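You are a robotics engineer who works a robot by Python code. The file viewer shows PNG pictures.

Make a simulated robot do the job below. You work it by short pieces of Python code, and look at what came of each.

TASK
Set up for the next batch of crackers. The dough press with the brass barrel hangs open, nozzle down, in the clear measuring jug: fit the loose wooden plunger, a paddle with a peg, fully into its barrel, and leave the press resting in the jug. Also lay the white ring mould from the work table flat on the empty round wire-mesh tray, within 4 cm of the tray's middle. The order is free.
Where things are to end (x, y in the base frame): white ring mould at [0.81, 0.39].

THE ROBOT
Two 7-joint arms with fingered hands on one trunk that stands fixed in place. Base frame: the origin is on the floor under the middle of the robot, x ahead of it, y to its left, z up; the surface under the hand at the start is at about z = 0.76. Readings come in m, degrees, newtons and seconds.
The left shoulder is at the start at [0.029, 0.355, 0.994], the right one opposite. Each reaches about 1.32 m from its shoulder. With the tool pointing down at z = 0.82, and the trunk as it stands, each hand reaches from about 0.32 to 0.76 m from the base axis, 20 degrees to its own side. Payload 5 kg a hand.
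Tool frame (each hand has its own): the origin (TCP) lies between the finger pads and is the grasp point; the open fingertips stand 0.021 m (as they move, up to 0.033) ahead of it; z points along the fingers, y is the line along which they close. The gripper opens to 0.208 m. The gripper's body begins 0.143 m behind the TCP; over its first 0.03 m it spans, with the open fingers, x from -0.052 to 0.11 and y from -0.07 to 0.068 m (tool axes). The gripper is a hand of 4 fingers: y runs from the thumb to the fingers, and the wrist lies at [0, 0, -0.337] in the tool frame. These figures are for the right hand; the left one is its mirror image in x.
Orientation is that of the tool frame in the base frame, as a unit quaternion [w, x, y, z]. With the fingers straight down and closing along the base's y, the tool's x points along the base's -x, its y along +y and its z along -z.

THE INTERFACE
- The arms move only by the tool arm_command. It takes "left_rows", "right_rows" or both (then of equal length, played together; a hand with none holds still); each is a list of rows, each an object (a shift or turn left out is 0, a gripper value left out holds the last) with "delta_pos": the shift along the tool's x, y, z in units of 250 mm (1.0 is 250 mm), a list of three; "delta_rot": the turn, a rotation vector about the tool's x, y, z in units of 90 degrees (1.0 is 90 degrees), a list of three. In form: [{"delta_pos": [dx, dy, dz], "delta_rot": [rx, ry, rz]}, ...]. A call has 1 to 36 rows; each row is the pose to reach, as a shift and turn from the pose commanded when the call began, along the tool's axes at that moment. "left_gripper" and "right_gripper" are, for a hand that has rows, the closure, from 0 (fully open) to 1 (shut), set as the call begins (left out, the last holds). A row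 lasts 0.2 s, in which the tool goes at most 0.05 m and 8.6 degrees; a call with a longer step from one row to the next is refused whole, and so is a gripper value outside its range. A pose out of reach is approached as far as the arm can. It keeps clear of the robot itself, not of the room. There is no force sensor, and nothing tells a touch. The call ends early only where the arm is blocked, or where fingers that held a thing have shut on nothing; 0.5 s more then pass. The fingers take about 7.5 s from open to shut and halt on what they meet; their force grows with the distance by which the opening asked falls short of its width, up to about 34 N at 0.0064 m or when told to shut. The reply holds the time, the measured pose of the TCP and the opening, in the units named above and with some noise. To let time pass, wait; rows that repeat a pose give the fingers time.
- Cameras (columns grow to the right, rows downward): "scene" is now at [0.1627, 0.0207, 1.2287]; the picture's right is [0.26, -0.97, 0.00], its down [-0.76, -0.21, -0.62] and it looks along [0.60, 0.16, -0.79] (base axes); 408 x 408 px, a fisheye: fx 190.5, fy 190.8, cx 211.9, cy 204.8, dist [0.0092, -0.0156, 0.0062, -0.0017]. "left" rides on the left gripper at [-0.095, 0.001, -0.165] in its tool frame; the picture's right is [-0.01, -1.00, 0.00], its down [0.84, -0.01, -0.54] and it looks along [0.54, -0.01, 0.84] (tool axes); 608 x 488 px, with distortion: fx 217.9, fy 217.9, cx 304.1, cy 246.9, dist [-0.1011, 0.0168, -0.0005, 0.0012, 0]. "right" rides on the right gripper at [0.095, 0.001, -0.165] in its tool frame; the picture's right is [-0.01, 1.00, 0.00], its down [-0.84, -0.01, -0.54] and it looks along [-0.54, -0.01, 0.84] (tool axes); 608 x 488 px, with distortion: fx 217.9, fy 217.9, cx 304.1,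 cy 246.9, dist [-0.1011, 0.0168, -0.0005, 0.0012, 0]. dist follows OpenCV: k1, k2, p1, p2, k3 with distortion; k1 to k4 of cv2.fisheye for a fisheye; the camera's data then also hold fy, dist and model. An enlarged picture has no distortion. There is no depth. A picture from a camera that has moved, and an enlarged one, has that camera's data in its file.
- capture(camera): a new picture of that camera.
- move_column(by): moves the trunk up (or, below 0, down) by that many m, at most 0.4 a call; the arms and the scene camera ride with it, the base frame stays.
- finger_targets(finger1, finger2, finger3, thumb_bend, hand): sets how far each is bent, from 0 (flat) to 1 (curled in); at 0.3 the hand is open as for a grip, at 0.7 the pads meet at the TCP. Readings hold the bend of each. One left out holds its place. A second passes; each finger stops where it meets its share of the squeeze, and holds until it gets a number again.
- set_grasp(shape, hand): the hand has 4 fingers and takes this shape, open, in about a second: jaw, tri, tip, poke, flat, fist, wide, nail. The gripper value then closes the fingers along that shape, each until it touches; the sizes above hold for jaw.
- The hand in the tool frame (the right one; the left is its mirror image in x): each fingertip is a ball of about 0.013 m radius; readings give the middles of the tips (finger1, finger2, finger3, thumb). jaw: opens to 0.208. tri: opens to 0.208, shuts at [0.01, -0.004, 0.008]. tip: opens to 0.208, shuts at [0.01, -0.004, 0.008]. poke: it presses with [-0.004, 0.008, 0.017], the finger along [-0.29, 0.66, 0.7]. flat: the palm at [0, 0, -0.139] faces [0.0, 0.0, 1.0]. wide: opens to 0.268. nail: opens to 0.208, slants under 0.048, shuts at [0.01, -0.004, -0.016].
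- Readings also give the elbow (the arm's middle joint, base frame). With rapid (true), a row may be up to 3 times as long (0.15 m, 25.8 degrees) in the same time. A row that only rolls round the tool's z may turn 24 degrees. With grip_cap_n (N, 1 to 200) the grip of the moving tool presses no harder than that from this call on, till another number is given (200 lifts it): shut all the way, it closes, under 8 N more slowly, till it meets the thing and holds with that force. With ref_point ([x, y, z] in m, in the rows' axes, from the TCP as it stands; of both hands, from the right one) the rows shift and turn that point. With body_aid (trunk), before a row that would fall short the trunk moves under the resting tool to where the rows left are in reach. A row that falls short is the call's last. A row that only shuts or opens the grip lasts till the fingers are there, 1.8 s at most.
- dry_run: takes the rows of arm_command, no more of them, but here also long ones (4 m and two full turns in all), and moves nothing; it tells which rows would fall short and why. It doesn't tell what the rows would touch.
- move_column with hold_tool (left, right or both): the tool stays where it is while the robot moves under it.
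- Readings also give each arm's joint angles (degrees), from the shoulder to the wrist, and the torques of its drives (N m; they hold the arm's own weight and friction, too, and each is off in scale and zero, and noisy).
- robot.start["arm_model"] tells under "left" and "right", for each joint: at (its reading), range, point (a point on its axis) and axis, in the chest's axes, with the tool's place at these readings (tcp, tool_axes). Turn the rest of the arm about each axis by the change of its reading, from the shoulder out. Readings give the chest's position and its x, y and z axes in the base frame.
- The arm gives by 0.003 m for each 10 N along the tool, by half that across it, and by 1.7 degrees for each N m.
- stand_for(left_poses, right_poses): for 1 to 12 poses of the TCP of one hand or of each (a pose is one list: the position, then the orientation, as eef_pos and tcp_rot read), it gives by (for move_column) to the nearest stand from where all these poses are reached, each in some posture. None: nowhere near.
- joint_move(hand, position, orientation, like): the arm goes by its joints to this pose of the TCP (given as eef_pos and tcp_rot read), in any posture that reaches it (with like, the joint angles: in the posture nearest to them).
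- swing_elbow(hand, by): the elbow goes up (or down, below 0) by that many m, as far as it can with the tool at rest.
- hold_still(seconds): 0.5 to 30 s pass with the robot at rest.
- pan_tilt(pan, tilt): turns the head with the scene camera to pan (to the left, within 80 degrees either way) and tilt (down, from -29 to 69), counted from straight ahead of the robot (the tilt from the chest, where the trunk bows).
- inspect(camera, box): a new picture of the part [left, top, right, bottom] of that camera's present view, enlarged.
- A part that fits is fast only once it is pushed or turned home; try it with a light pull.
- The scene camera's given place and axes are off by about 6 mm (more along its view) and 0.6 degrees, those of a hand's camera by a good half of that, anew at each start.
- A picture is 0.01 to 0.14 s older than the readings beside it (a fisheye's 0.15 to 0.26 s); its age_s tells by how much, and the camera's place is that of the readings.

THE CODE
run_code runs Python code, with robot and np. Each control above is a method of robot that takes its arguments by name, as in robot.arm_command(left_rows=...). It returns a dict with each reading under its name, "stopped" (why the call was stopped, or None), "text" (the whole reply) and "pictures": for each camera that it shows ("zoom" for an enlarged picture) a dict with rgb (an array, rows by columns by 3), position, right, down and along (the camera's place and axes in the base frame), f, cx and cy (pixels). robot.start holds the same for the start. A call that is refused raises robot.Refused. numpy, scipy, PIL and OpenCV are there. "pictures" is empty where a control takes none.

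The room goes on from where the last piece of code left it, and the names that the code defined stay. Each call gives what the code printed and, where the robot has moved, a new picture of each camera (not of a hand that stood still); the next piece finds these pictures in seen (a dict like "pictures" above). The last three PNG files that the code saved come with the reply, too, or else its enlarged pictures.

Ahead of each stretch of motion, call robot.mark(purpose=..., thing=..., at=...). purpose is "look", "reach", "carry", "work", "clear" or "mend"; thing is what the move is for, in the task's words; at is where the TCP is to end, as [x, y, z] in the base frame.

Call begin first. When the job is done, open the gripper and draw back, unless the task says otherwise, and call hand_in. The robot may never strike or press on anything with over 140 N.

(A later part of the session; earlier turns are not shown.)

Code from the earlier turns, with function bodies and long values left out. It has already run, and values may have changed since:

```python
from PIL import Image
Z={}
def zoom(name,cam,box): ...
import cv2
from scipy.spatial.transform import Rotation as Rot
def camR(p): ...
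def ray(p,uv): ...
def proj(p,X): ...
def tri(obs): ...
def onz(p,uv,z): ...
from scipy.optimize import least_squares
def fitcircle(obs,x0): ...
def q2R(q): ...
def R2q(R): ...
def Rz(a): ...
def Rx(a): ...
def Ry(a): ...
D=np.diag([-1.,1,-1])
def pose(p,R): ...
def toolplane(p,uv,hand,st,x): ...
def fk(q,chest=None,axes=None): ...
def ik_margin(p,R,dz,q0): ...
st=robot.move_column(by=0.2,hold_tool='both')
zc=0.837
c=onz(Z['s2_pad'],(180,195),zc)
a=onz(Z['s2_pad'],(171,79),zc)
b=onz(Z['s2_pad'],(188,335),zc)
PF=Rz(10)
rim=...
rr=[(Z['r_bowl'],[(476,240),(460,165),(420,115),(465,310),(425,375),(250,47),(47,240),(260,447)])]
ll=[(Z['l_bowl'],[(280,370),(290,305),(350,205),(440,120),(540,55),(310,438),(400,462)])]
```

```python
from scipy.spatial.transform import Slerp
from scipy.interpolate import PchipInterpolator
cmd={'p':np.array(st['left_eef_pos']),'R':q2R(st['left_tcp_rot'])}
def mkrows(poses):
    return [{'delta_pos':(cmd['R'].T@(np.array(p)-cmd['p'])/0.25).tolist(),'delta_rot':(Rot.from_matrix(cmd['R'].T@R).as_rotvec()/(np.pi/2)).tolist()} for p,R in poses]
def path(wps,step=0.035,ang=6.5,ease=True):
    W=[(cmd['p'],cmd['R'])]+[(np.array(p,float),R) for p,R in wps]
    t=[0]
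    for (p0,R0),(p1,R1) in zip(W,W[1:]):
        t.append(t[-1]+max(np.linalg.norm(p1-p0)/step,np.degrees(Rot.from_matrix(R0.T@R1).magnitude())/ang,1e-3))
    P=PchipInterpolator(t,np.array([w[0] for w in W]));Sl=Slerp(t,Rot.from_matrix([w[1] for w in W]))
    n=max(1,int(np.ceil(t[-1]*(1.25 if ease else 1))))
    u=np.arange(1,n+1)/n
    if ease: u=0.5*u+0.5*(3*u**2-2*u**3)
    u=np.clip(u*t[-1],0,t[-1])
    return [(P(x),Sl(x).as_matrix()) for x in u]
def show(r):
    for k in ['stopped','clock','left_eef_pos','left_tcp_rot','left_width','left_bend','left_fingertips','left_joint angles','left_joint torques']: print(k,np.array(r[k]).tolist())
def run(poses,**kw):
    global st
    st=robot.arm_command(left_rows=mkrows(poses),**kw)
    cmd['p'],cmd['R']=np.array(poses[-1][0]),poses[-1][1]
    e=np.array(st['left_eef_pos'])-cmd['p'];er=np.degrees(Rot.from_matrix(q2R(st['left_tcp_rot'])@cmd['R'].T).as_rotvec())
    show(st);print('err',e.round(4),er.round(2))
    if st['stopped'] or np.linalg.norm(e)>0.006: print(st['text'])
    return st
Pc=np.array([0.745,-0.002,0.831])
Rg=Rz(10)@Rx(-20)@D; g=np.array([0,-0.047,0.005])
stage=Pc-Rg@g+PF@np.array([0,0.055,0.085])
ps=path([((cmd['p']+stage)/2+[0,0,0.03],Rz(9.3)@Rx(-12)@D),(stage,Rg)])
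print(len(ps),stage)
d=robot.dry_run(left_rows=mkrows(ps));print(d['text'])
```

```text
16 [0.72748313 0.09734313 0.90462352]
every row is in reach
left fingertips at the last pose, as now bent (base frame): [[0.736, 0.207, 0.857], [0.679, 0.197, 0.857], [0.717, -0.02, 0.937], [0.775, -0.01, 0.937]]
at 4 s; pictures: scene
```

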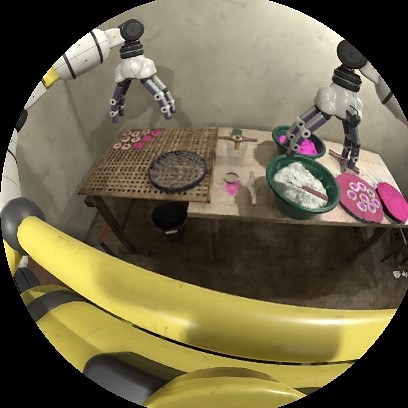

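```python
robot.mark(purpose='reach',thing='wooden plunger',at=(Pc-Rg@g).round(3).tolist())
r=robot.finger_targets(finger1=0.72,finger2=0.72,finger3=0.43,thumb_bend=0.43,hand='left');show(r)
FD=[(r['left_bend'],r['left_fingertips'])]
run(ps)
FD.append((st['left_bend'],st['left_fingertips']))
```

```text
stopped None
clock 4.8
left_eef_pos [0.7421, 0.4716, 1.1389]
left_tcp_rot [0.001, -0.075, 0.997, 0.0]
left_width 0.1512
left_bend [0.49, 0.49, 0.37, 0.36]
left_fingertips [[-0.0288, 0.0631, 0.0179], [0.0287, 0.0629, 0.0177], [0.0289, -0.0989, 0.0098], [-0.0292, -0.1034, 0.01]]
left_joint angles [121.8, 47.3, -106.2, 83.0, -69.9, 100.1, -46.9]
left_joint torques [55.97, -15.34, 28.01, -5.89, -0.31, -0.15, -0.11]
stopped None
clock 8.5
left_eef_pos [0.7272, 0.0961, 0.9046]
left_tcp_rot [0.014, -0.084, 0.982, -0.169]
left_width 0.0749
left_bend [0.72, 0.72, 0.43, 0.45]
left_fingertips [[-0.0298, 0.0073, 0.004], [0.0293, 0.0075, 0.0041], [0.0291, -0.0832, 0.0081], [-0.0295, -0.0835, 0.0084]]
left_joint angles [103.0, 32.9, -104.5, 97.3, -73.2, 62.9, -20.1]
left_joint torques [60.59, -1.92, 31.22, -1.93, 0.26, -1.75, -0.07]
err [-0.0003 -0.0012 -0.    ] [ 0.46  0.13 -0.23]
at 8 s; pictures: scene, left
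```

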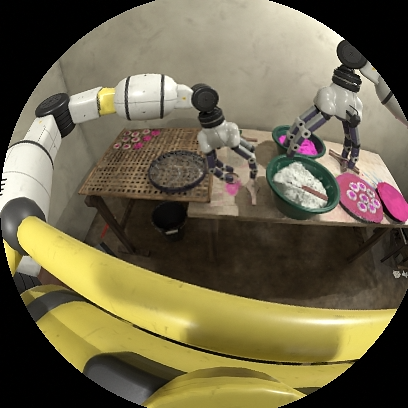

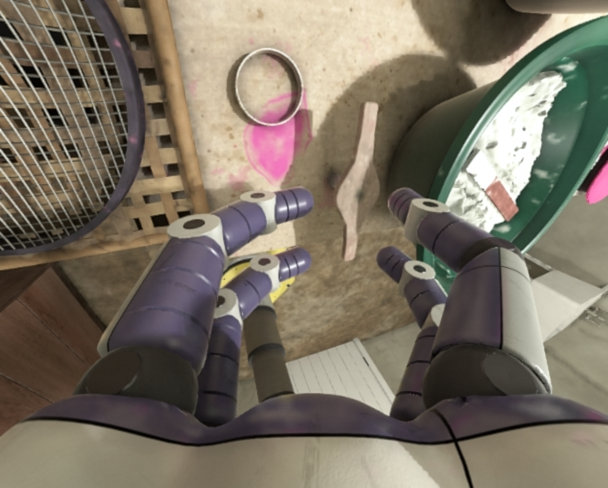

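```python
st1=st;L1=seen['left']
zoom('l3_pad','left',[290,90,430,270])
zoom('s3_h','scene',[200,135,280,215])
zoom('l3_ring','left',[220,38,320,135])
```

```text
l3_pad {'position': array([0.8117, 0.1674, 1.0604]), 'right': array([ 0.1721, -0.9259,  0.3364]), 'down': array([-0.8581,  0.0268,  0.5128]), 'along': array([-0.4838, -0.3769, -0.7899]), 'f': 543.8, 'cx': 151.8, 'cy': 426.5, 'age_s': 0.039} (486, 608, 3)
s3_h {'position': array([0.1464, 0.0207, 1.4318]), 'right': array([ 0.2613, -0.9652,  0.    ]), 'down': array([-0.7584, -0.2054, -0.6185]), 'along': array([ 0.5971,  0.1616, -0.7858]), 'f': 892.7, 'cx': 58.5, 'cy': 357.8, 'age_s': 0.254} (408, 408, 3)
l3_ring {'position': array([0.8117, 0.1674, 1.0604]), 'right': array([ 0.1721, -0.9259,  0.3364]), 'down': array([-0.8581,  0.0268,  0.5128]), 'along': array([-0.4838, -0.3769, -0.7899]), 'f': 895.7, 'cx': 462.6, 'cy': 958.5, 'age_s': 0.039} (486, 608, 3)
at 8 s; pictures: 043_zoom.png, 044_zoom.png, 045_zoom.png
```

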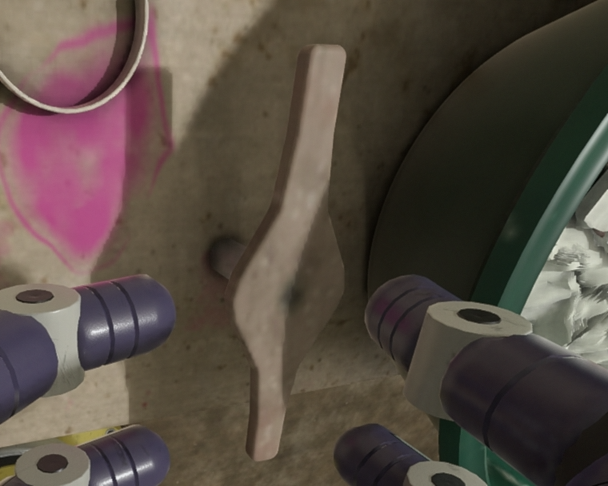

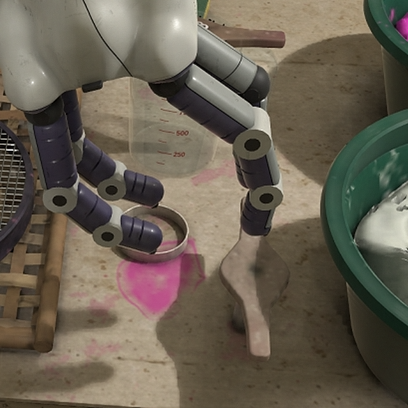

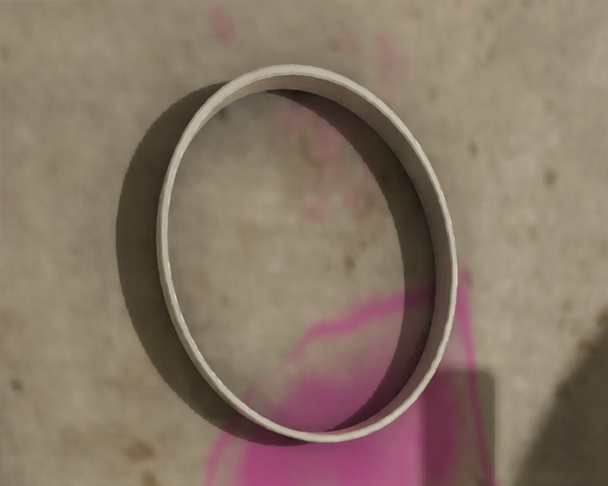

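```python
def tipsW(r,hand='left'): return np.array(r[hand+'_eef_pos'])+np.array(r[hand+'_fingertips'])@q2R(r[hand+'_tcp_rot']).T
def overlay(p,name,pts=(),spheres=(),curves=(),scale=2):
    im=cv2.resize(p['rgb'],None,fx=scale,fy=scale,interpolation=cv2.INTER_CUBIC).copy()
    f=lambda X:((proj(p,X)+0.5)*scale-0.5)
    for X in pts:
        u=f(X)[0];cv2.drawMarker(im,(int(round(u[0])),int(round(u[1]))),(255,0,0),cv2.MARKER_CROSS,9,1)
    curves=list(curves)
    for X,rad in spheres:
        d=np.array(X)-p['position'];d/=np.linalg.norm(d);a=np.cross(d,[0.1,0.2,1]);a/=np.linalg.norm(a);b=np.cross(d,a)
        t=np.linspace(0,2*np.pi,40);curves.append(X+rad*(np.outer(np.cos(t),a)+np.outer(np.sin(t),b)))
    for C in curves: cv2.polylines(im,[np.round(f(C)*8).astype(np.int32)],False,(0,255,0),1,cv2.LINE_AA,3)
    Image.fromarray(im).save(name)
overlay(Z['l3_pad'],'a.png',spheres=[(X,.013) for X in tipsW(st1)],pts=[[.7463,0,.837],[.846,.017,.837],[.645,-.018,.837]])
overlay(Z['s3_h'],'b.png',spheres=[(X,.013) for X in tipsW(st1)],pts=[[.7463,0,.837],[.846,.017,.837],[.645,-.018,.837]])
print(toolplane(Z['l3_pad'],(479,316),'left',st1,-0.044),toolplane(Z['l3_pad'],(34,296),'left',st1,-0.044))
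for uv in [(253,145),(266,198),(60,200),(107,236)]: print(toolplane(Z['s3_h'],uv,'left',st1,0.045))
```

```text
[-0.044  -0.0856 -0.031 ] [-0.044   0.0322 -0.0195]
[ 0.045  -0.1008 -0.0789]
[ 0.045  -0.1015 -0.0258]
[ 0.045   0.0554 -0.0649]
[ 0.045   0.0304 -0.0177]
at 8 s; pictures: a.png, b.png
```

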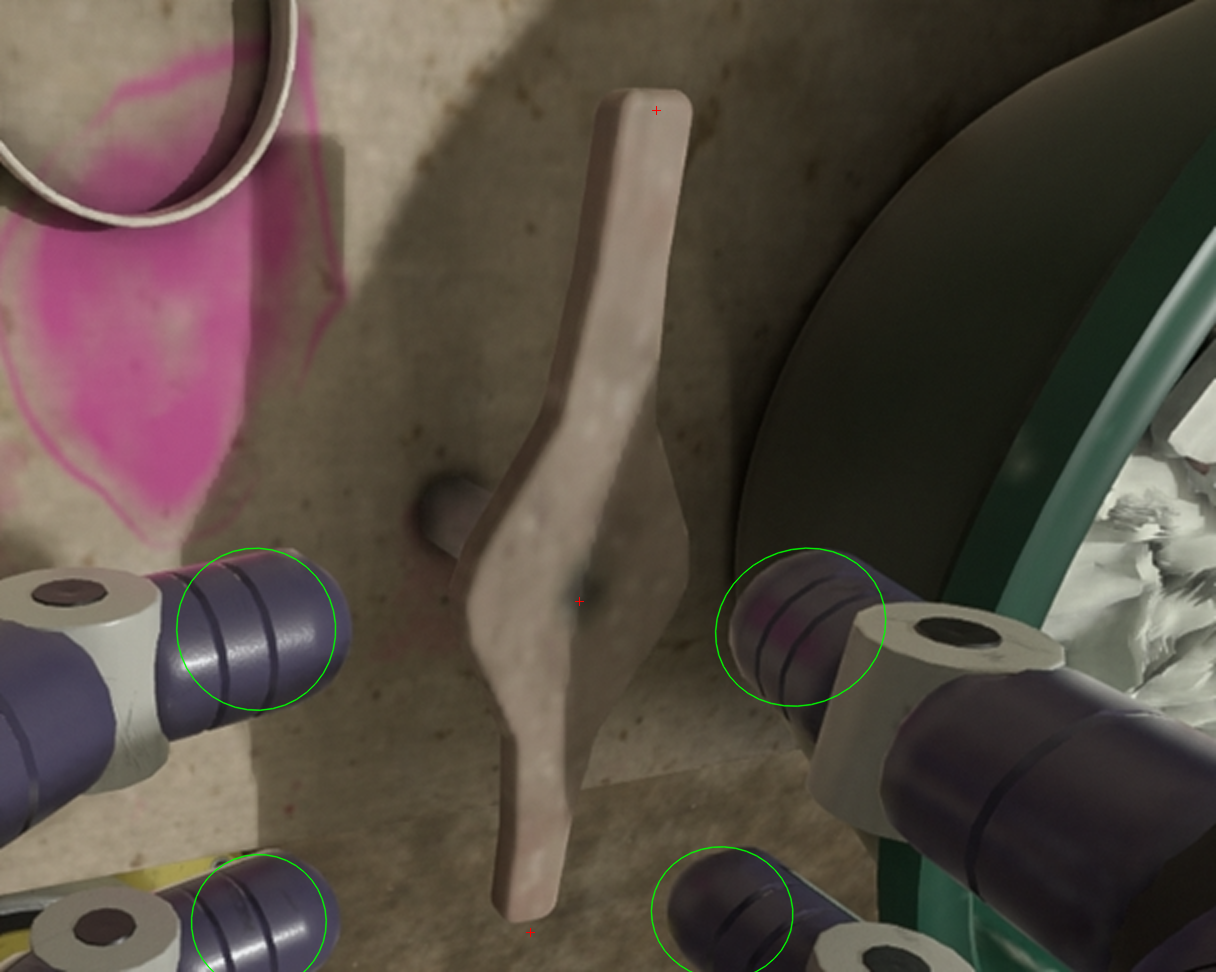

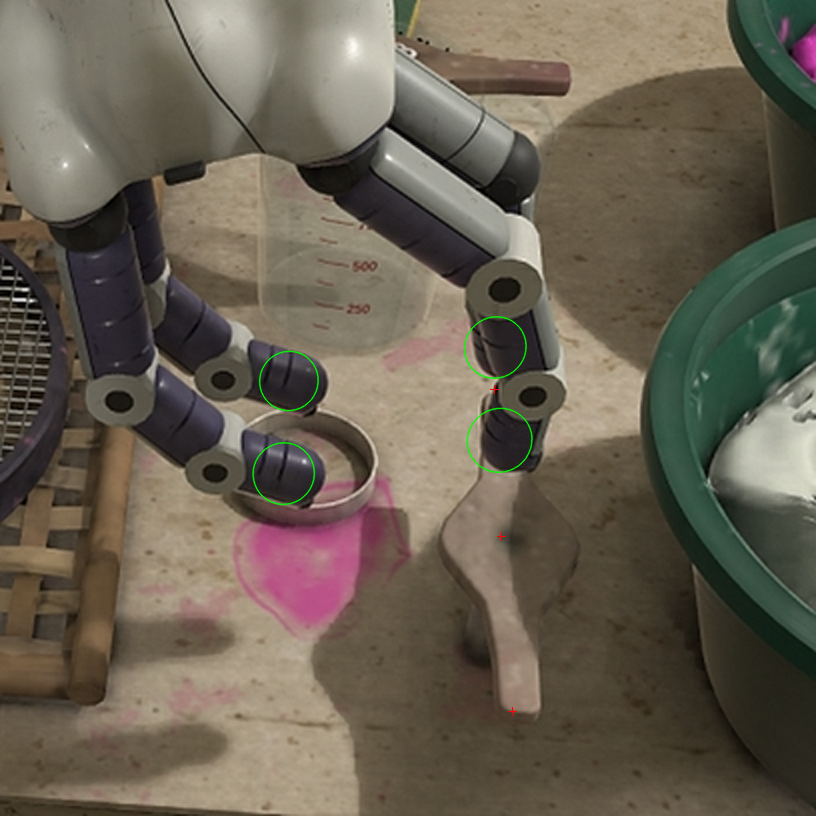

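```python
def corr(p,e):
    R=camR(p);q=dict(p);q['position']=p['position']+R@e[:3];R2=R@Rot.from_rotvec(e[3:]).as_matrix()
    q['right'],q['down'],q['along']=R2.T;return q
feat={
'c':[('s_pad',(184,177)),('l_pad',(300,351)),('r_pad',(246,274)),('s2_pad',(181,195)),('l3_pad',(291,297))],
'far':[('s_pad',(168,54)),('l_pad',(410,134)),('r_pad',(215,457)),('s2_pad',(171,79)),('l3_pad',(328,44))],
'near':[('s_pad',(201,336)),('r_pad',(290,48)),('s2_pad',(188,335)),('l3_pad',(264,460))],
'bar':[('s_pr',(200,135)),('l_pr',(377,260)),('r_pr',(354,239)),('s2_pr',(202,190))],
'ring':[('s_ring',(193.5,172)),('l_pad',(133,90)),('r_pad',(333,415)),('l3_ring',(307,263))]}
tw=tipsW(st1)
known=[]
for i,d in enumerate([(8,-0.5),(7.5,-0.5),(8,0),(6.5,-0.5)]): known.append(('l3_pad',proj(Z['l3_pad'],tw[i])[0]+d,tw[i]))
for i,d in [(0,(4.5,-1)),(1,(5,-1)),(2,(4,-1))]: known.append(('s3_h',proj(Z['s3_h'],tw[i])[0]+d,tw[i]))
ci={'s':0,'l':1,'r':2}
def BA(feat,known):
    names=list(feat)
    x0=np.r_[np.zeros(18),np.concatenate([tri([(Z[n],uv) for n,uv in feat[k]])[0] for k in names])]
    sig=np.r_[[.005,.005,.008],[.008]*3,[.003,.003,.004],[.005]*3,[.003,.003,.004],[.005]*3]
    def f(x):
        r=[x[:18]/sig]
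        def res(n,uv,X,sg):
            p=corr(Z[n],x[6*ci[n[0]]:6*ci[n[0]]+6]);o,d=ray(p,uv);v=X-o
            return (v-d*(v@d))/sg
        for j,k in enumerate(names):
            for n,uv in feat[k]: r.append(res(n,uv,x[18+3*j:21+3*j],0.0008))
        for n,uv,X in known: r.append(res(n,uv,X,0.001))
        return np.concatenate(r)
    o=least_squares(f,x0,x_scale=0.003,diff_step=None)
    E={k:o.x[6*i:6*i+6] for k,i in ci.items()};X={k:o.x[18+3*j:21+3*j] for j,k in enumerate(names)}
    print({k:v.round(4) for k,v in E.items()});print({k:v.round(4) for k,v in X.items()});print('max res',np.abs(o.fun).max(),np.sqrt((o.fun**2).mean()))
    return E,X
E,X=BA(feat,known)
def C(n): return corr(Z[n],E[n[0]])
print(np.degrees(np.arctan2(*(X['far']-X['near'])[[1,0]])))
cc=X['c']
for uv in [(311,50),(298,140),(281,205),(262,245),(240,280),(234,305),(245,340),(258,370),(252,455),(277,455),(285,410),(298,365),(325,325),(344,290),(343,262),(329,210),(333,140),(346,52)]:
    print(uv,((onz(C('l3_pad'),uv,cc[2])-cc)@PF).round(4)[:2])
# thickness
t=onz(C('l3_pad'),(298,140),cc[2])
for th in [.01,.012,.014,.016]: print(th,proj(C('l3_pad'),t-[0,0,th]),proj(C('s_pad'),X['near']-[0,0,th]))
rimo=[(C('s2_pad'),rim[0][1]),(C('s_pad'),rim[1][1]),(C('r_bowl'),rr[0][1])]
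print(fitcircle(rimo,[.78,-.22,.9,.18]))
print('foot',tri([(C('s_pad'),(149,317)),(C('l_pad'),(193,305)),(C('l3_pad'),(225,257))]))
```

```text
{'s': array([-0.0017,  0.0025,  0.0012,  0.0025, -0.0033, -0.0013]), 'l': array([-0.0021, -0.0005,  0.0043, -0.0019,  0.0037, -0.0005]), 'r': array([-0.0024, -0.0001, -0.    , -0.0001, -0.002 , -0.0007])}
{'c': array([ 7.462e-01, -4.000e-04,  8.345e-01]), 'far': array([0.8467, 0.0181, 0.8326]), 'near': array([ 0.647 , -0.0174,  0.833 ]), 'bar': array([0.9938, 0.118 , 0.9132]), 'ring': array([0.844 , 0.111 , 0.7703])}
max res 1.834782564750356 0.526916604793425
10.073472073784304
(311, 50) [0.1003 0.0088]
(298, 140) [0.0692 0.009 ]
(281, 205) [0.0436 0.0131]
(262, 245) [0.0268 0.0204]
(240, 280) [0.0114 0.03  ]
(234, 305) [-0.0004  0.0319]
(245, 340) [-0.0197  0.0237]
(258, 370) [-0.0381  0.0138]
(252, 455) [-0.094   0.0104]
(277, 455) [-0.098  -0.0069]
(285, 410) [-0.0668 -0.0072]
(298, 365) [-0.0391 -0.0107]
(325, 325) [-0.0178 -0.0233]
(344, 290) [ 0.0003 -0.0307]
(343, 262) [ 0.015  -0.0266]
(329, 210) [ 0.04   -0.0128]
(333, 140) [ 0.0688 -0.0085]
(346, 52) [ 0.1001 -0.0075]
0.01 [[285.37063005 137.7705909 ]] [[195.6635374 354.9551297]]
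0.012 [[282.94112301 137.33165793]] [[194.57087452 358.80584659]]
0.014 [[280.54351379 136.89848786]] [[193.4838912  362.63654787]]
0.016 [[278.17717831 136.47096794]] [[192.40254325 366.44738919]]
(array([ 0.7885, -0.2222,  0.8963,  0.1814]), np.float64(0.0041))
foot (array([ 7.462e-01, -3.000e-04,  7.583e-01]), [0.0004, 0.0009, 0.0012])
at 8 s; pictures: none, as the robot has not moved
```

```python
st=robot.finger_targets(finger1=0.81,finger2=0.81,finger3=0.41,thumb_bend=0.41,hand='left');show(st)
FD.append((st['left_bend'],st['left_fingertips']))
r=robot.inspect(camera='scene',box=[200,135,280,215]);Z['s4_h']=r['pictures']['zoom'];print(r['text'],r.keys())
```

```text
stopped None
clock 9.7
left_eef_pos [0.7272, 0.0965, 0.9044]
left_tcp_rot [0.014, -0.084, 0.981, -0.171]
left_width 0.0616
left_bend [0.8, 0.8, 0.41, 0.42]
left_fingertips [[-0.0287, -0.0142, -0.0137], [0.0289, -0.0141, -0.0143], [0.029, -0.0885, 0.0072], [-0.029, -0.0878, 0.0085]]
left_joint angles [102.9, 33.1, -104.5, 97.4, -73.3, 62.7, -20.2]
left_joint torques [60.83, -2.48, 31.3, -3.08, 0.2, -1.87, 0.01]
4.69 times; it has an f, cx and cy of its own dict_keys(['stopped', 'text', '4.69 times; it has an f, cx and cy of its own', 'pictures'])
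at 10 s; pictures: scene, left, 047_zoom.png
```

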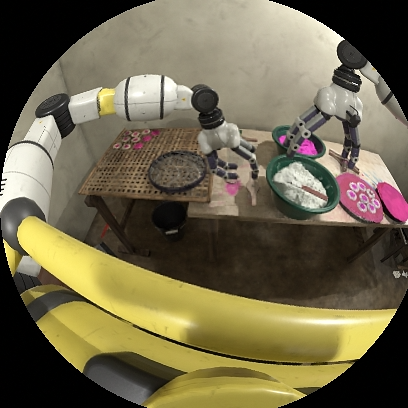

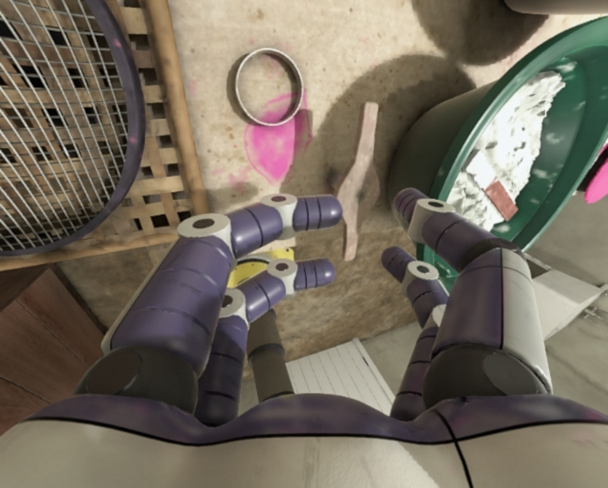

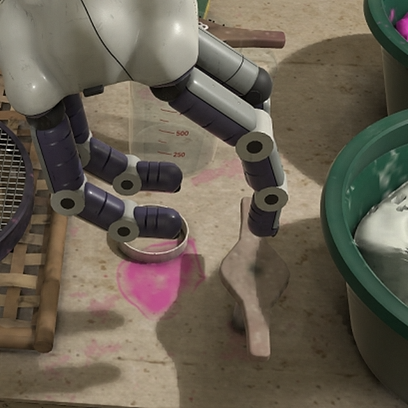

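```python
print(robot.dry_run(left_rows=[{'delta_pos':[0,0,0]}])['text'])
print(tipsW(st).round(4))
zoom('s4_f','scene',[235,150,280,195])
for uv in [(255,147),(270,200),(68,203),(124,231)]: print(toolplane(C('s4_h'),uv,'left',st,0.044))
zoom('l4_rim','left',[400,20,600,220])
t=np.linspace(0,2*np.pi,200)
circ=lambda c,r:np.c_[c[0]+r*np.cos(t),c[1]+r*np.sin(t),c[2]+0*t]
cv=[circ([.7885,-.2222,.8963],.1814)[10:100]]
overlay(C('s4_f'),'a.png',curves=cv,spheres=[(x,.013) for x in tipsW(st)])
overlay(C('l4_rim'),'b.png',curves=cv)
overlay(C('s_bowl'),'c.png',curves=[circ([.7885,-.2222,.8963],.1814)])
```

```text
every row is in reach
left fingertips at the last pose, as now bent (base frame): [[0.757, 0.092, 0.923], [0.7, 0.082, 0.923], [0.713, 0.007, 0.927], [0.77, 0.017, 0.927]]
[[0.757  0.0928 0.9221]
 [0.7002 0.0833 0.9227]
 [0.7132 0.0071 0.9276]
 [0.7703 0.0172 0.9261]]
s4_f {'position': array([0.1465, 0.0207, 1.4317]), 'right': array([ 0.2614, -0.9652,  0.    ]), 'down': array([-0.7585, -0.2054, -0.6185]), 'along': array([ 0.597 ,  0.1616, -0.7858]), 'f': 1522.0, 'cx': -181.2, 'cy': 478.2, 'age_s': 0.253} (408, 408, 3)
[ 0.044  -0.0981 -0.0753]
[ 0.044  -0.1001 -0.0216]
[ 0.044   0.0545 -0.0596]
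[ 0.044   0.0196 -0.0188]
l4_rim {'position': array([0.8121, 0.1691, 1.059 ]), 'right': array([ 0.1751, -0.9237,  0.3408]), 'down': array([-0.8582,  0.0264,  0.5125]), 'along': array([-0.4824, -0.3822, -0.7882]), 'f': 445.8, 'cx': -137.1, 'cy': 542.4, 'age_s': 0.038} (486, 608, 3)
at 10 s; pictures: scene, a.png, b.png, c.png
```

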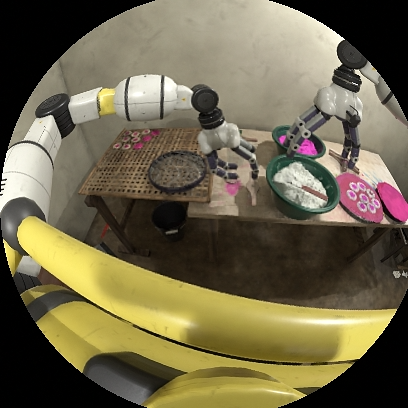

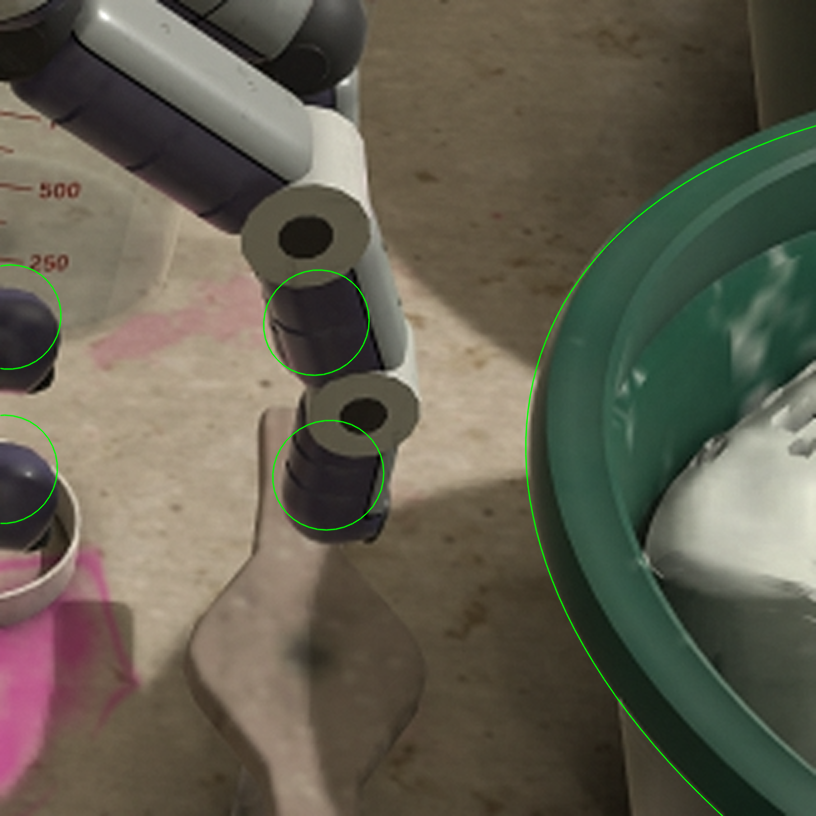

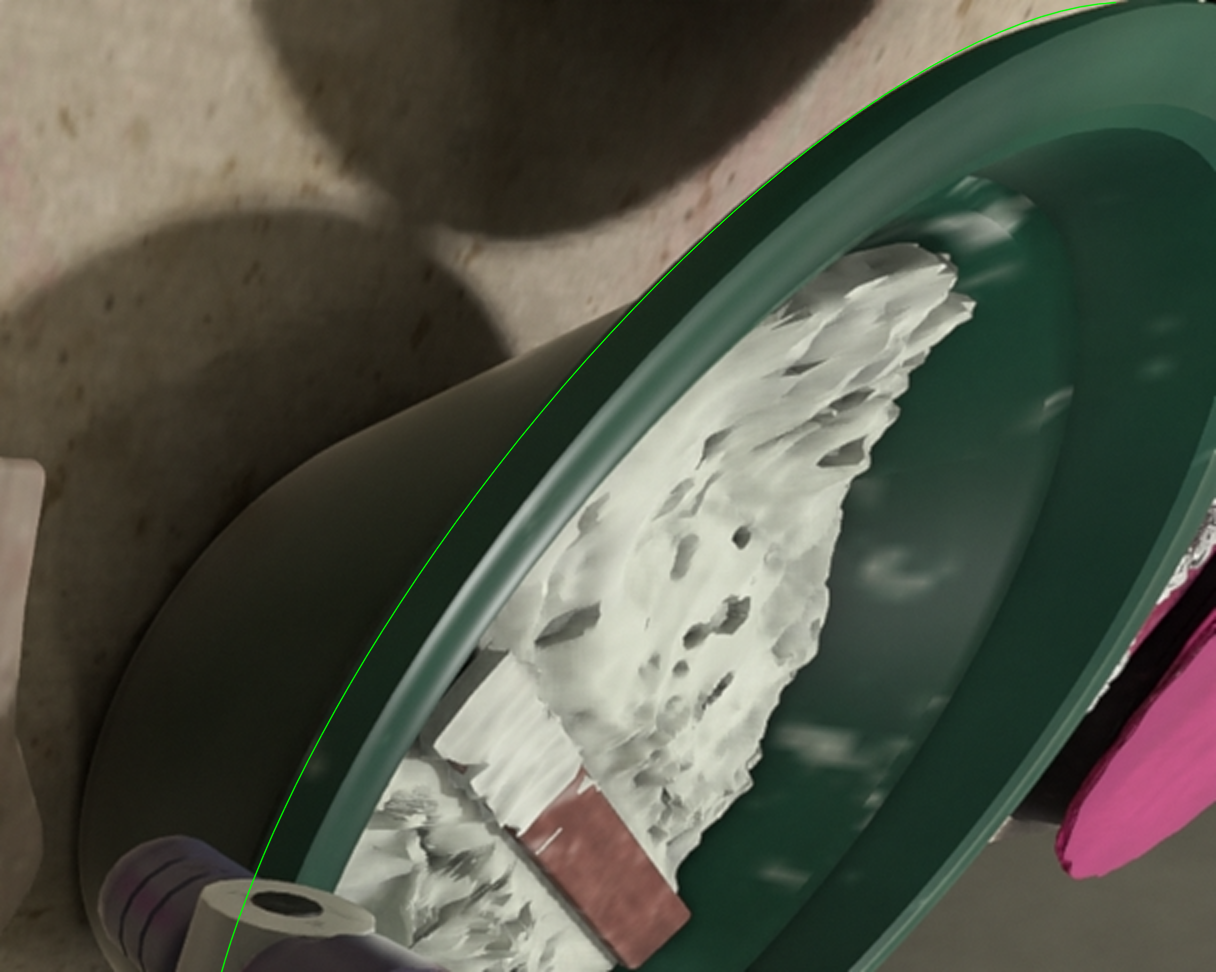

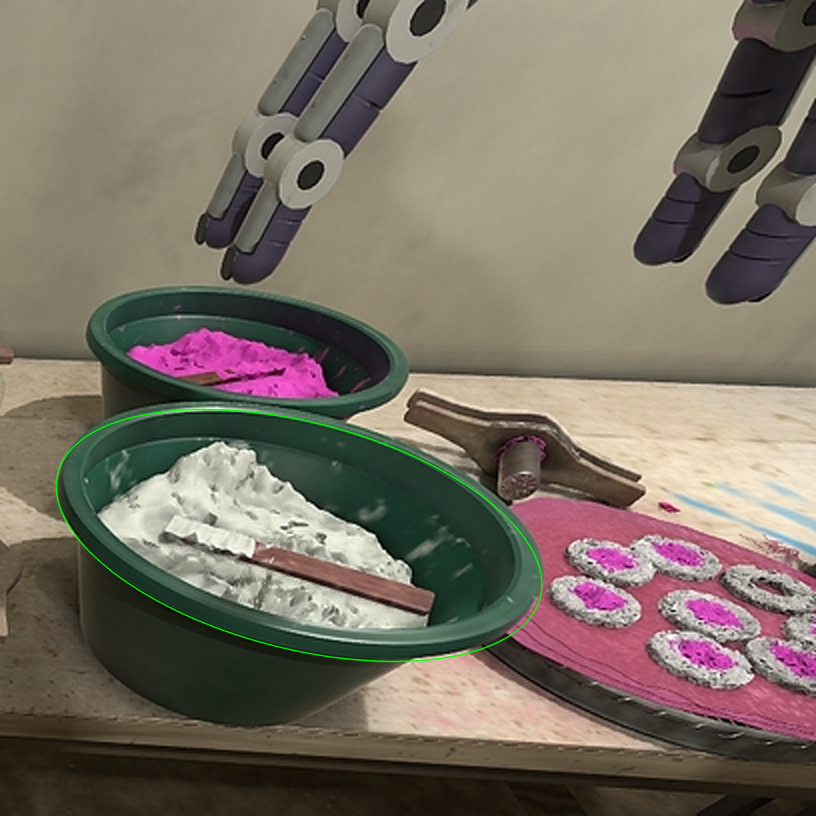

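```python
Pc=np.array([0.7465,0.0,0.8295])
Rg=Rz(10)@Rx(-22.5)@D
tipL=np.array([0,-0.0153,-0.0148])
pg=Pc+PF@np.array([0,0.035,-0.0005])-Rg@tipL
ad=PF@np.array([0,np.sin(np.radians(28)),np.cos(np.radians(28))])
robot.mark(purpose='reach',thing='wooden plunger',at=pg.round(3).tolist())
ps=path([(pg+0.018*ad,Rg)],step=0.018)
print(pg,len(ps))
run(ps);st2=st
print(((tipsW(st)-Pc)@PF).round(4))
zoom('l5','left',[290,70,430,270]);zoom('s5','scene',[230,160,280,210]);zoom('r5','right',[350,150,450,250])
```

```text
[0.73895123 0.04281121 0.80947153] 7
stopped None
clock 11.6
left_eef_pos [0.7357, 0.05, 0.8253]
left_tcp_rot [0.014, -0.085, 0.977, -0.193]
left_width 0.0567
left_bend [0.81, 0.81, 0.41, 0.39]
left_fingertips [[-0.0291, -0.0152, -0.0163], [0.0282, -0.0144, -0.0154], [0.029, -0.0885, 0.0072], [-0.0289, -0.0833, 0.0081]]
left_joint angles [97.3, 29.1, -106.5, 94.5, -76.8, 55.5, -19.4]
left_joint torques [62.07, -0.66, 31.41, -0.75, 0.2, -2.02, 0.06]
err [-0.0018 -0.0011 -0.0001] [ 0.12  0.34 -0.12]
[[ 0.0272  0.0432  0.0165]
 [-0.0301  0.0437  0.0157]
 [-0.031  -0.0334  0.0229]
 [ 0.0269 -0.0291  0.0198]]
l5 {'position': array([0.8191, 0.129 , 0.9778]), 'right': array([ 0.1754, -0.9084,  0.3794]), 'down': array([-0.8606,  0.0456,  0.5073]), 'along': array([-0.4781, -0.4155, -0.7738]), 'f': 483.3, 'cx': 166.9, 'cy': 433.2, 'age_s': 0.037} (486, 608, 3)
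s5 {'position': array([0.1464, 0.0206, 1.4316]), 'right': array([ 2.614e-01, -9.652e-01, -1.000e-04]), 'down': array([-0.7585, -0.2053, -0.6185]), 'along': array([ 0.597 ,  0.1617, -0.7858]), 'f': 1429.1, 'cx': -136.2, 'cy': 362.3, 'age_s': 0.252} (408, 408, 3)
r5 {'position': array([ 0.5976, -0.2103,  1.2805]), 'right': array([-1.341e-01,  9.909e-01,  6.000e-04]), 'down': array([0.8348, 0.1126, 0.5389]), 'along': array([ 0.5339,  0.0728, -0.8424]), 'f': 994.8, 'cx': -156.3, 'cy': 471.4, 'age_s': 0.026} (486, 608, 3)
at 12 s; pictures: scene, left, 054_zoom.png, 055_zoom.png, 056_zoom.png
```

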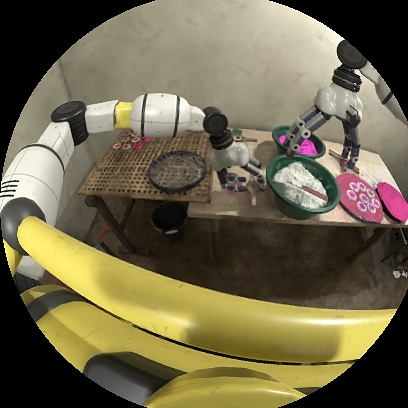

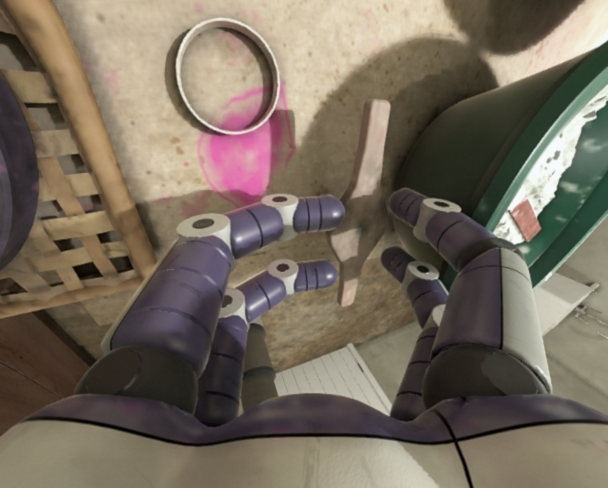

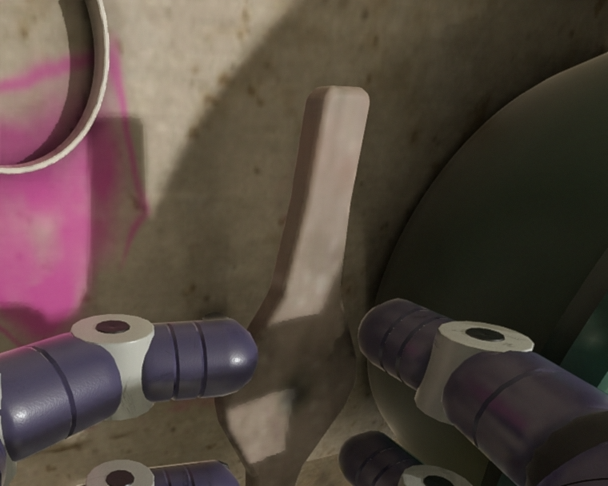

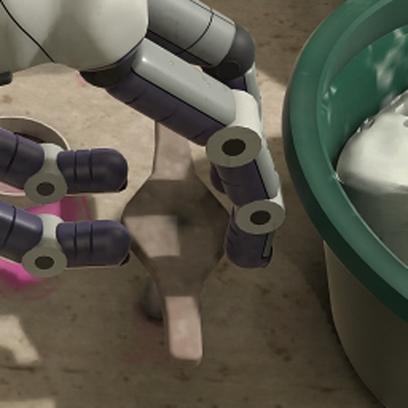

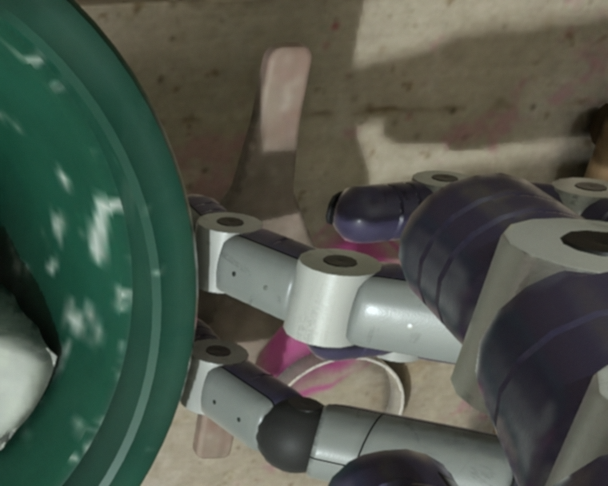

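```python
print(robot.dry_run(left_rows=[{'delta_pos':[0,0,0]}])['text']);print(tipsW(st2).round(4))
outl=np.array([(0.1,0.008),(0.069,0.009),(0.042,0.012),(0.027,0.0197),(0.012,0.029),(0,0.0313)])
o2=np.vstack([outl,outl[::-1]*[-1,1],outl*[-1,-1],outl[::-1]*[1,-1],outl[:1]])
OUT=np.c_[o2,np.zeros(len(o2))]
top=X['c']+OUT@PF.T
for n,fn in [('l5','a.png'),('s5','b.png'),('r5','c.png')]:
    overlay(C(n),fn,curves=[top],spheres=[(x,.013) for x in tipsW(st2)])
```

```text
every row is in reach
left fingertips at the last pose, as now bent (base frame): [[0.766, 0.047, 0.846], [0.709, 0.037, 0.846], [0.722, -0.038, 0.852], [0.779, -0.024, 0.85]]
[[ 0.7658  0.0473  0.846 ]
 [ 0.7093  0.0378  0.8452]
 [ 0.7218 -0.0383  0.8524]
 [ 0.7781 -0.024   0.8493]]
at 12 s; pictures: scene, a.png, b.png, c.png
```

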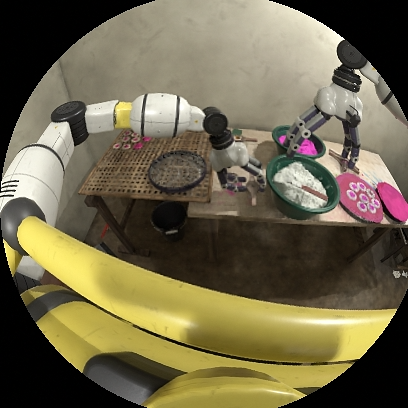

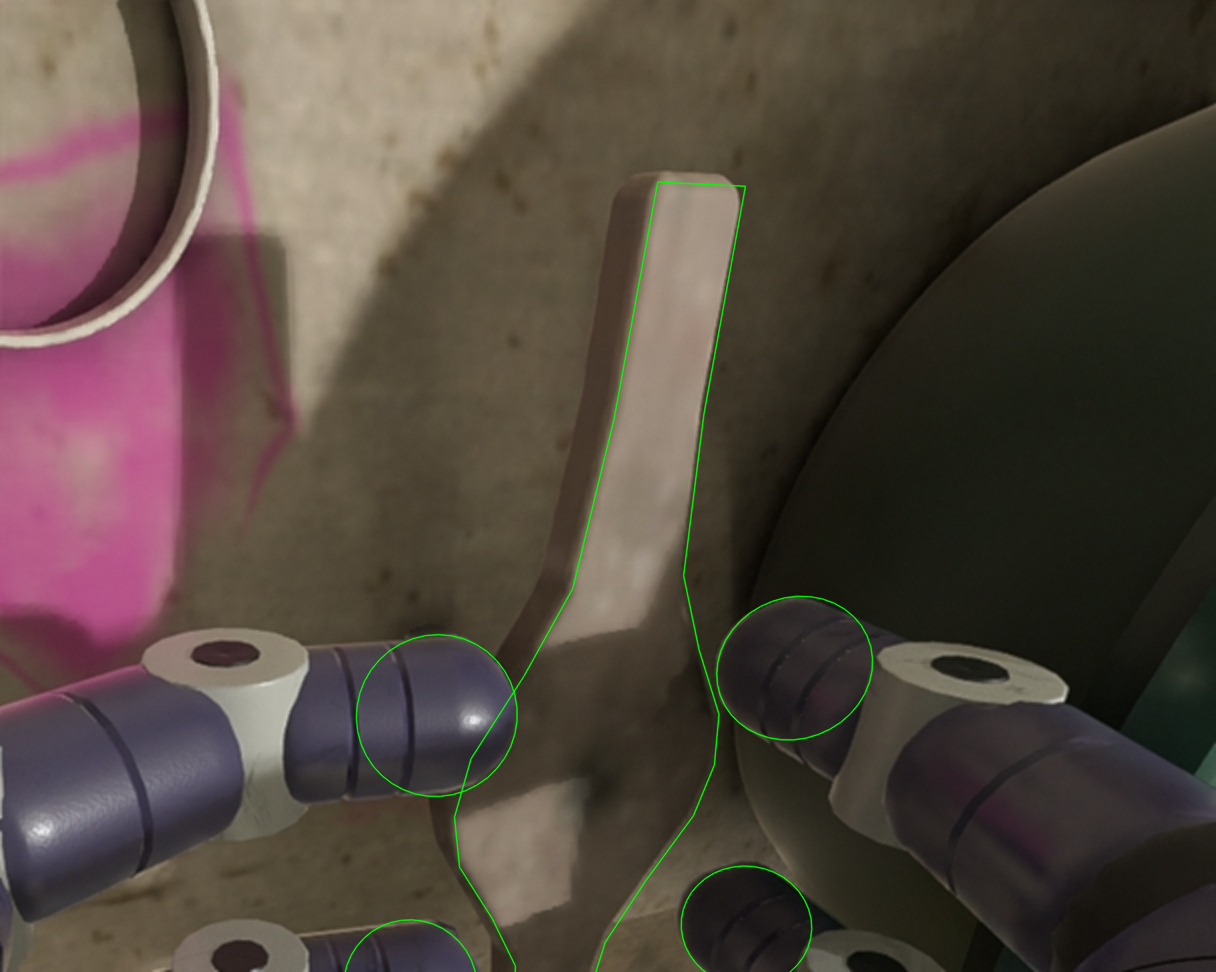

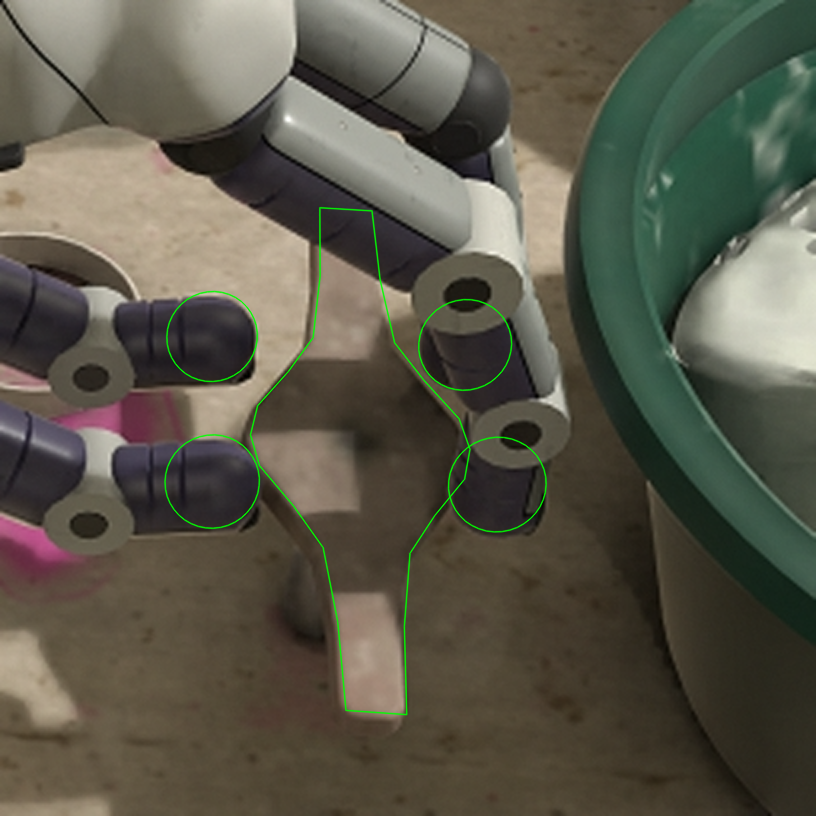

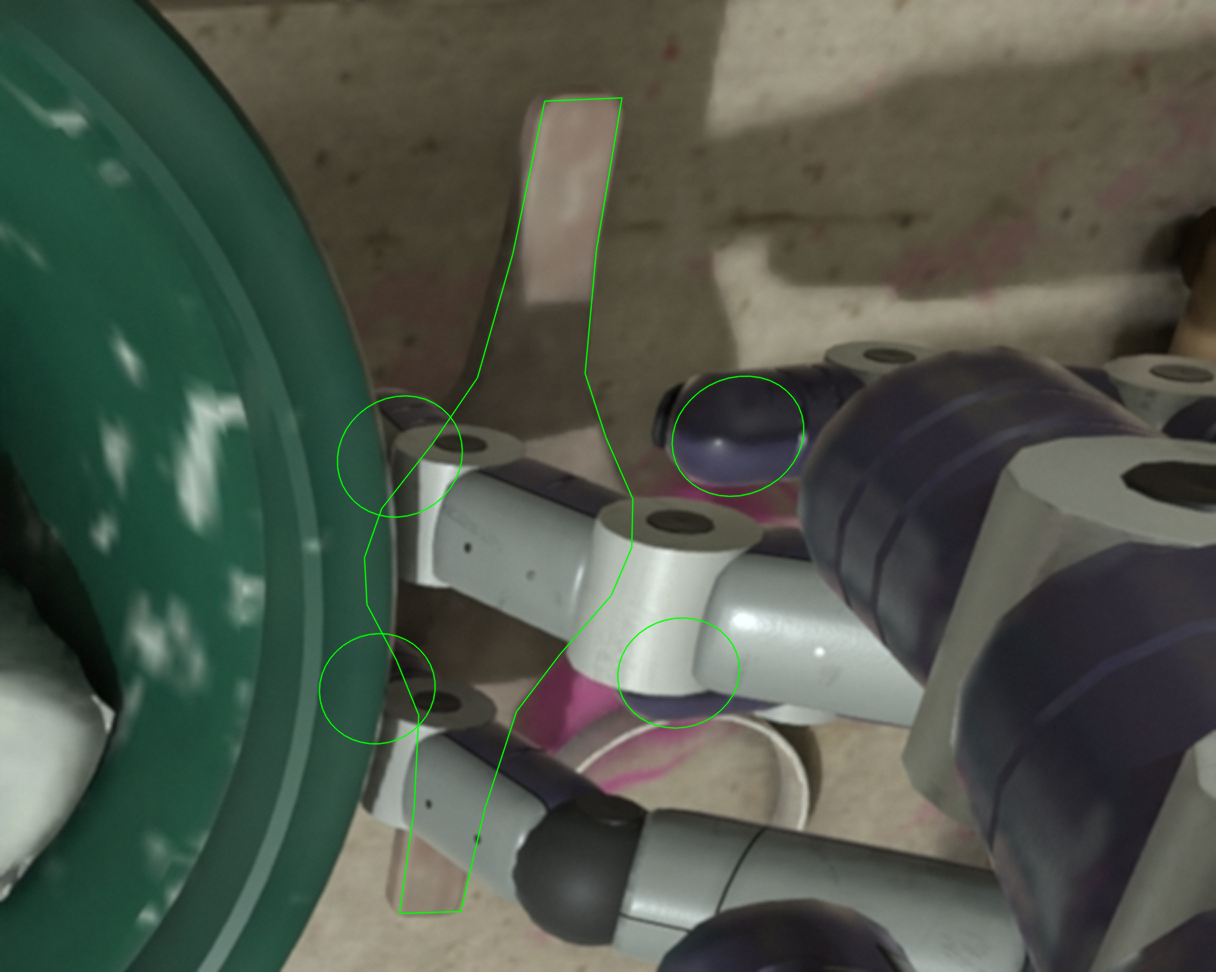

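```python
p0=cmd['p'].copy()
ps=[(p0+PF@np.array(d),Rg) for d in [(0.0012,-0.003,-0.0035),(0.002,-0.006,-0.009),(0.002,-0.008,-0.0142),(0.002,-0.0085,-0.017)]]
run(ps,grip_cap_n=14)
print(((tipsW(st)-Pc)@PF).round(4))
zoom('l6','left',[290,90,430,290]);zoom('s6','scene',[230,160,280,210]);zoom('r6','right',[350,150,450,250])
for n,fn in [('l6','a.png'),('s6','b.png'),('r6','c.png')]:
    overlay(C(n),fn,curves=[top],spheres=[(x,.013) for x in tipsW(st)])
```

```text
stopped None
clock 12.9
left_eef_pos [0.7401, 0.0406, 0.8078]
left_tcp_rot [0.014, -0.085, 0.977, -0.193]
left_width 0.0533
left_bend [0.81, 0.81, 0.41, 0.4]
left_fingertips [[-0.0291, -0.0152, -0.0163], [0.0282, -0.0144, -0.0154], [0.029, -0.0885, 0.0072], [-0.0299, -0.08, 0.0072]]
left_joint angles [96.0, 27.9, -106.8, 93.3, -77.7, 54.6, -19.3]
left_joint torques [62.64, -1.35, 31.89, 0.67, 0.2, -1.95, 0.07]
err [-0.0008 -0.0025 -0.0006] [ 0.12  0.34 -0.12]
[[ 0.0299  0.0332 -0.001 ]
 [-0.0274  0.0337 -0.0018]
 [-0.0283 -0.0434  0.0054]
 [ 0.0306 -0.0357  0.0019]]
l6 {'position': array([0.8235, 0.1221, 0.9604]), 'right': array([ 0.1752, -0.9086,  0.3793]), 'down': array([-0.8602,  0.0461,  0.5078]), 'along': array([-0.4789, -0.4152, -0.7734]), 'f': 491.4, 'cx': 166.5, 'cy': 385.4, 'age_s': 0.037} (486, 608, 3)
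s6 {'position': array([0.1467, 0.0207, 1.4316]), 'right': array([ 0.2613, -0.9653,  0.    ]), 'down': array([-0.7586, -0.2053, -0.6184]), 'along': array([ 0.5969,  0.1616, -0.7859]), 'f': 1429.1, 'cx': -136.2, 'cy': 362.3, 'age_s': 0.251} (408, 408, 3)
r6 {'position': array([ 0.5977, -0.2102,  1.2803]), 'right': array([-1.34e-01,  9.91e-01,  6.00e-04]), 'down': array([0.8348, 0.1125, 0.539 ]), 'along': array([ 0.5341,  0.0728, -0.8423]), 'f': 994.8, 'cx': -156.3, 'cy': 471.4, 'age_s': 0.026} (486, 608, 3)
at 13 s; pictures: scene, left, a.png, b.png, c.png
```

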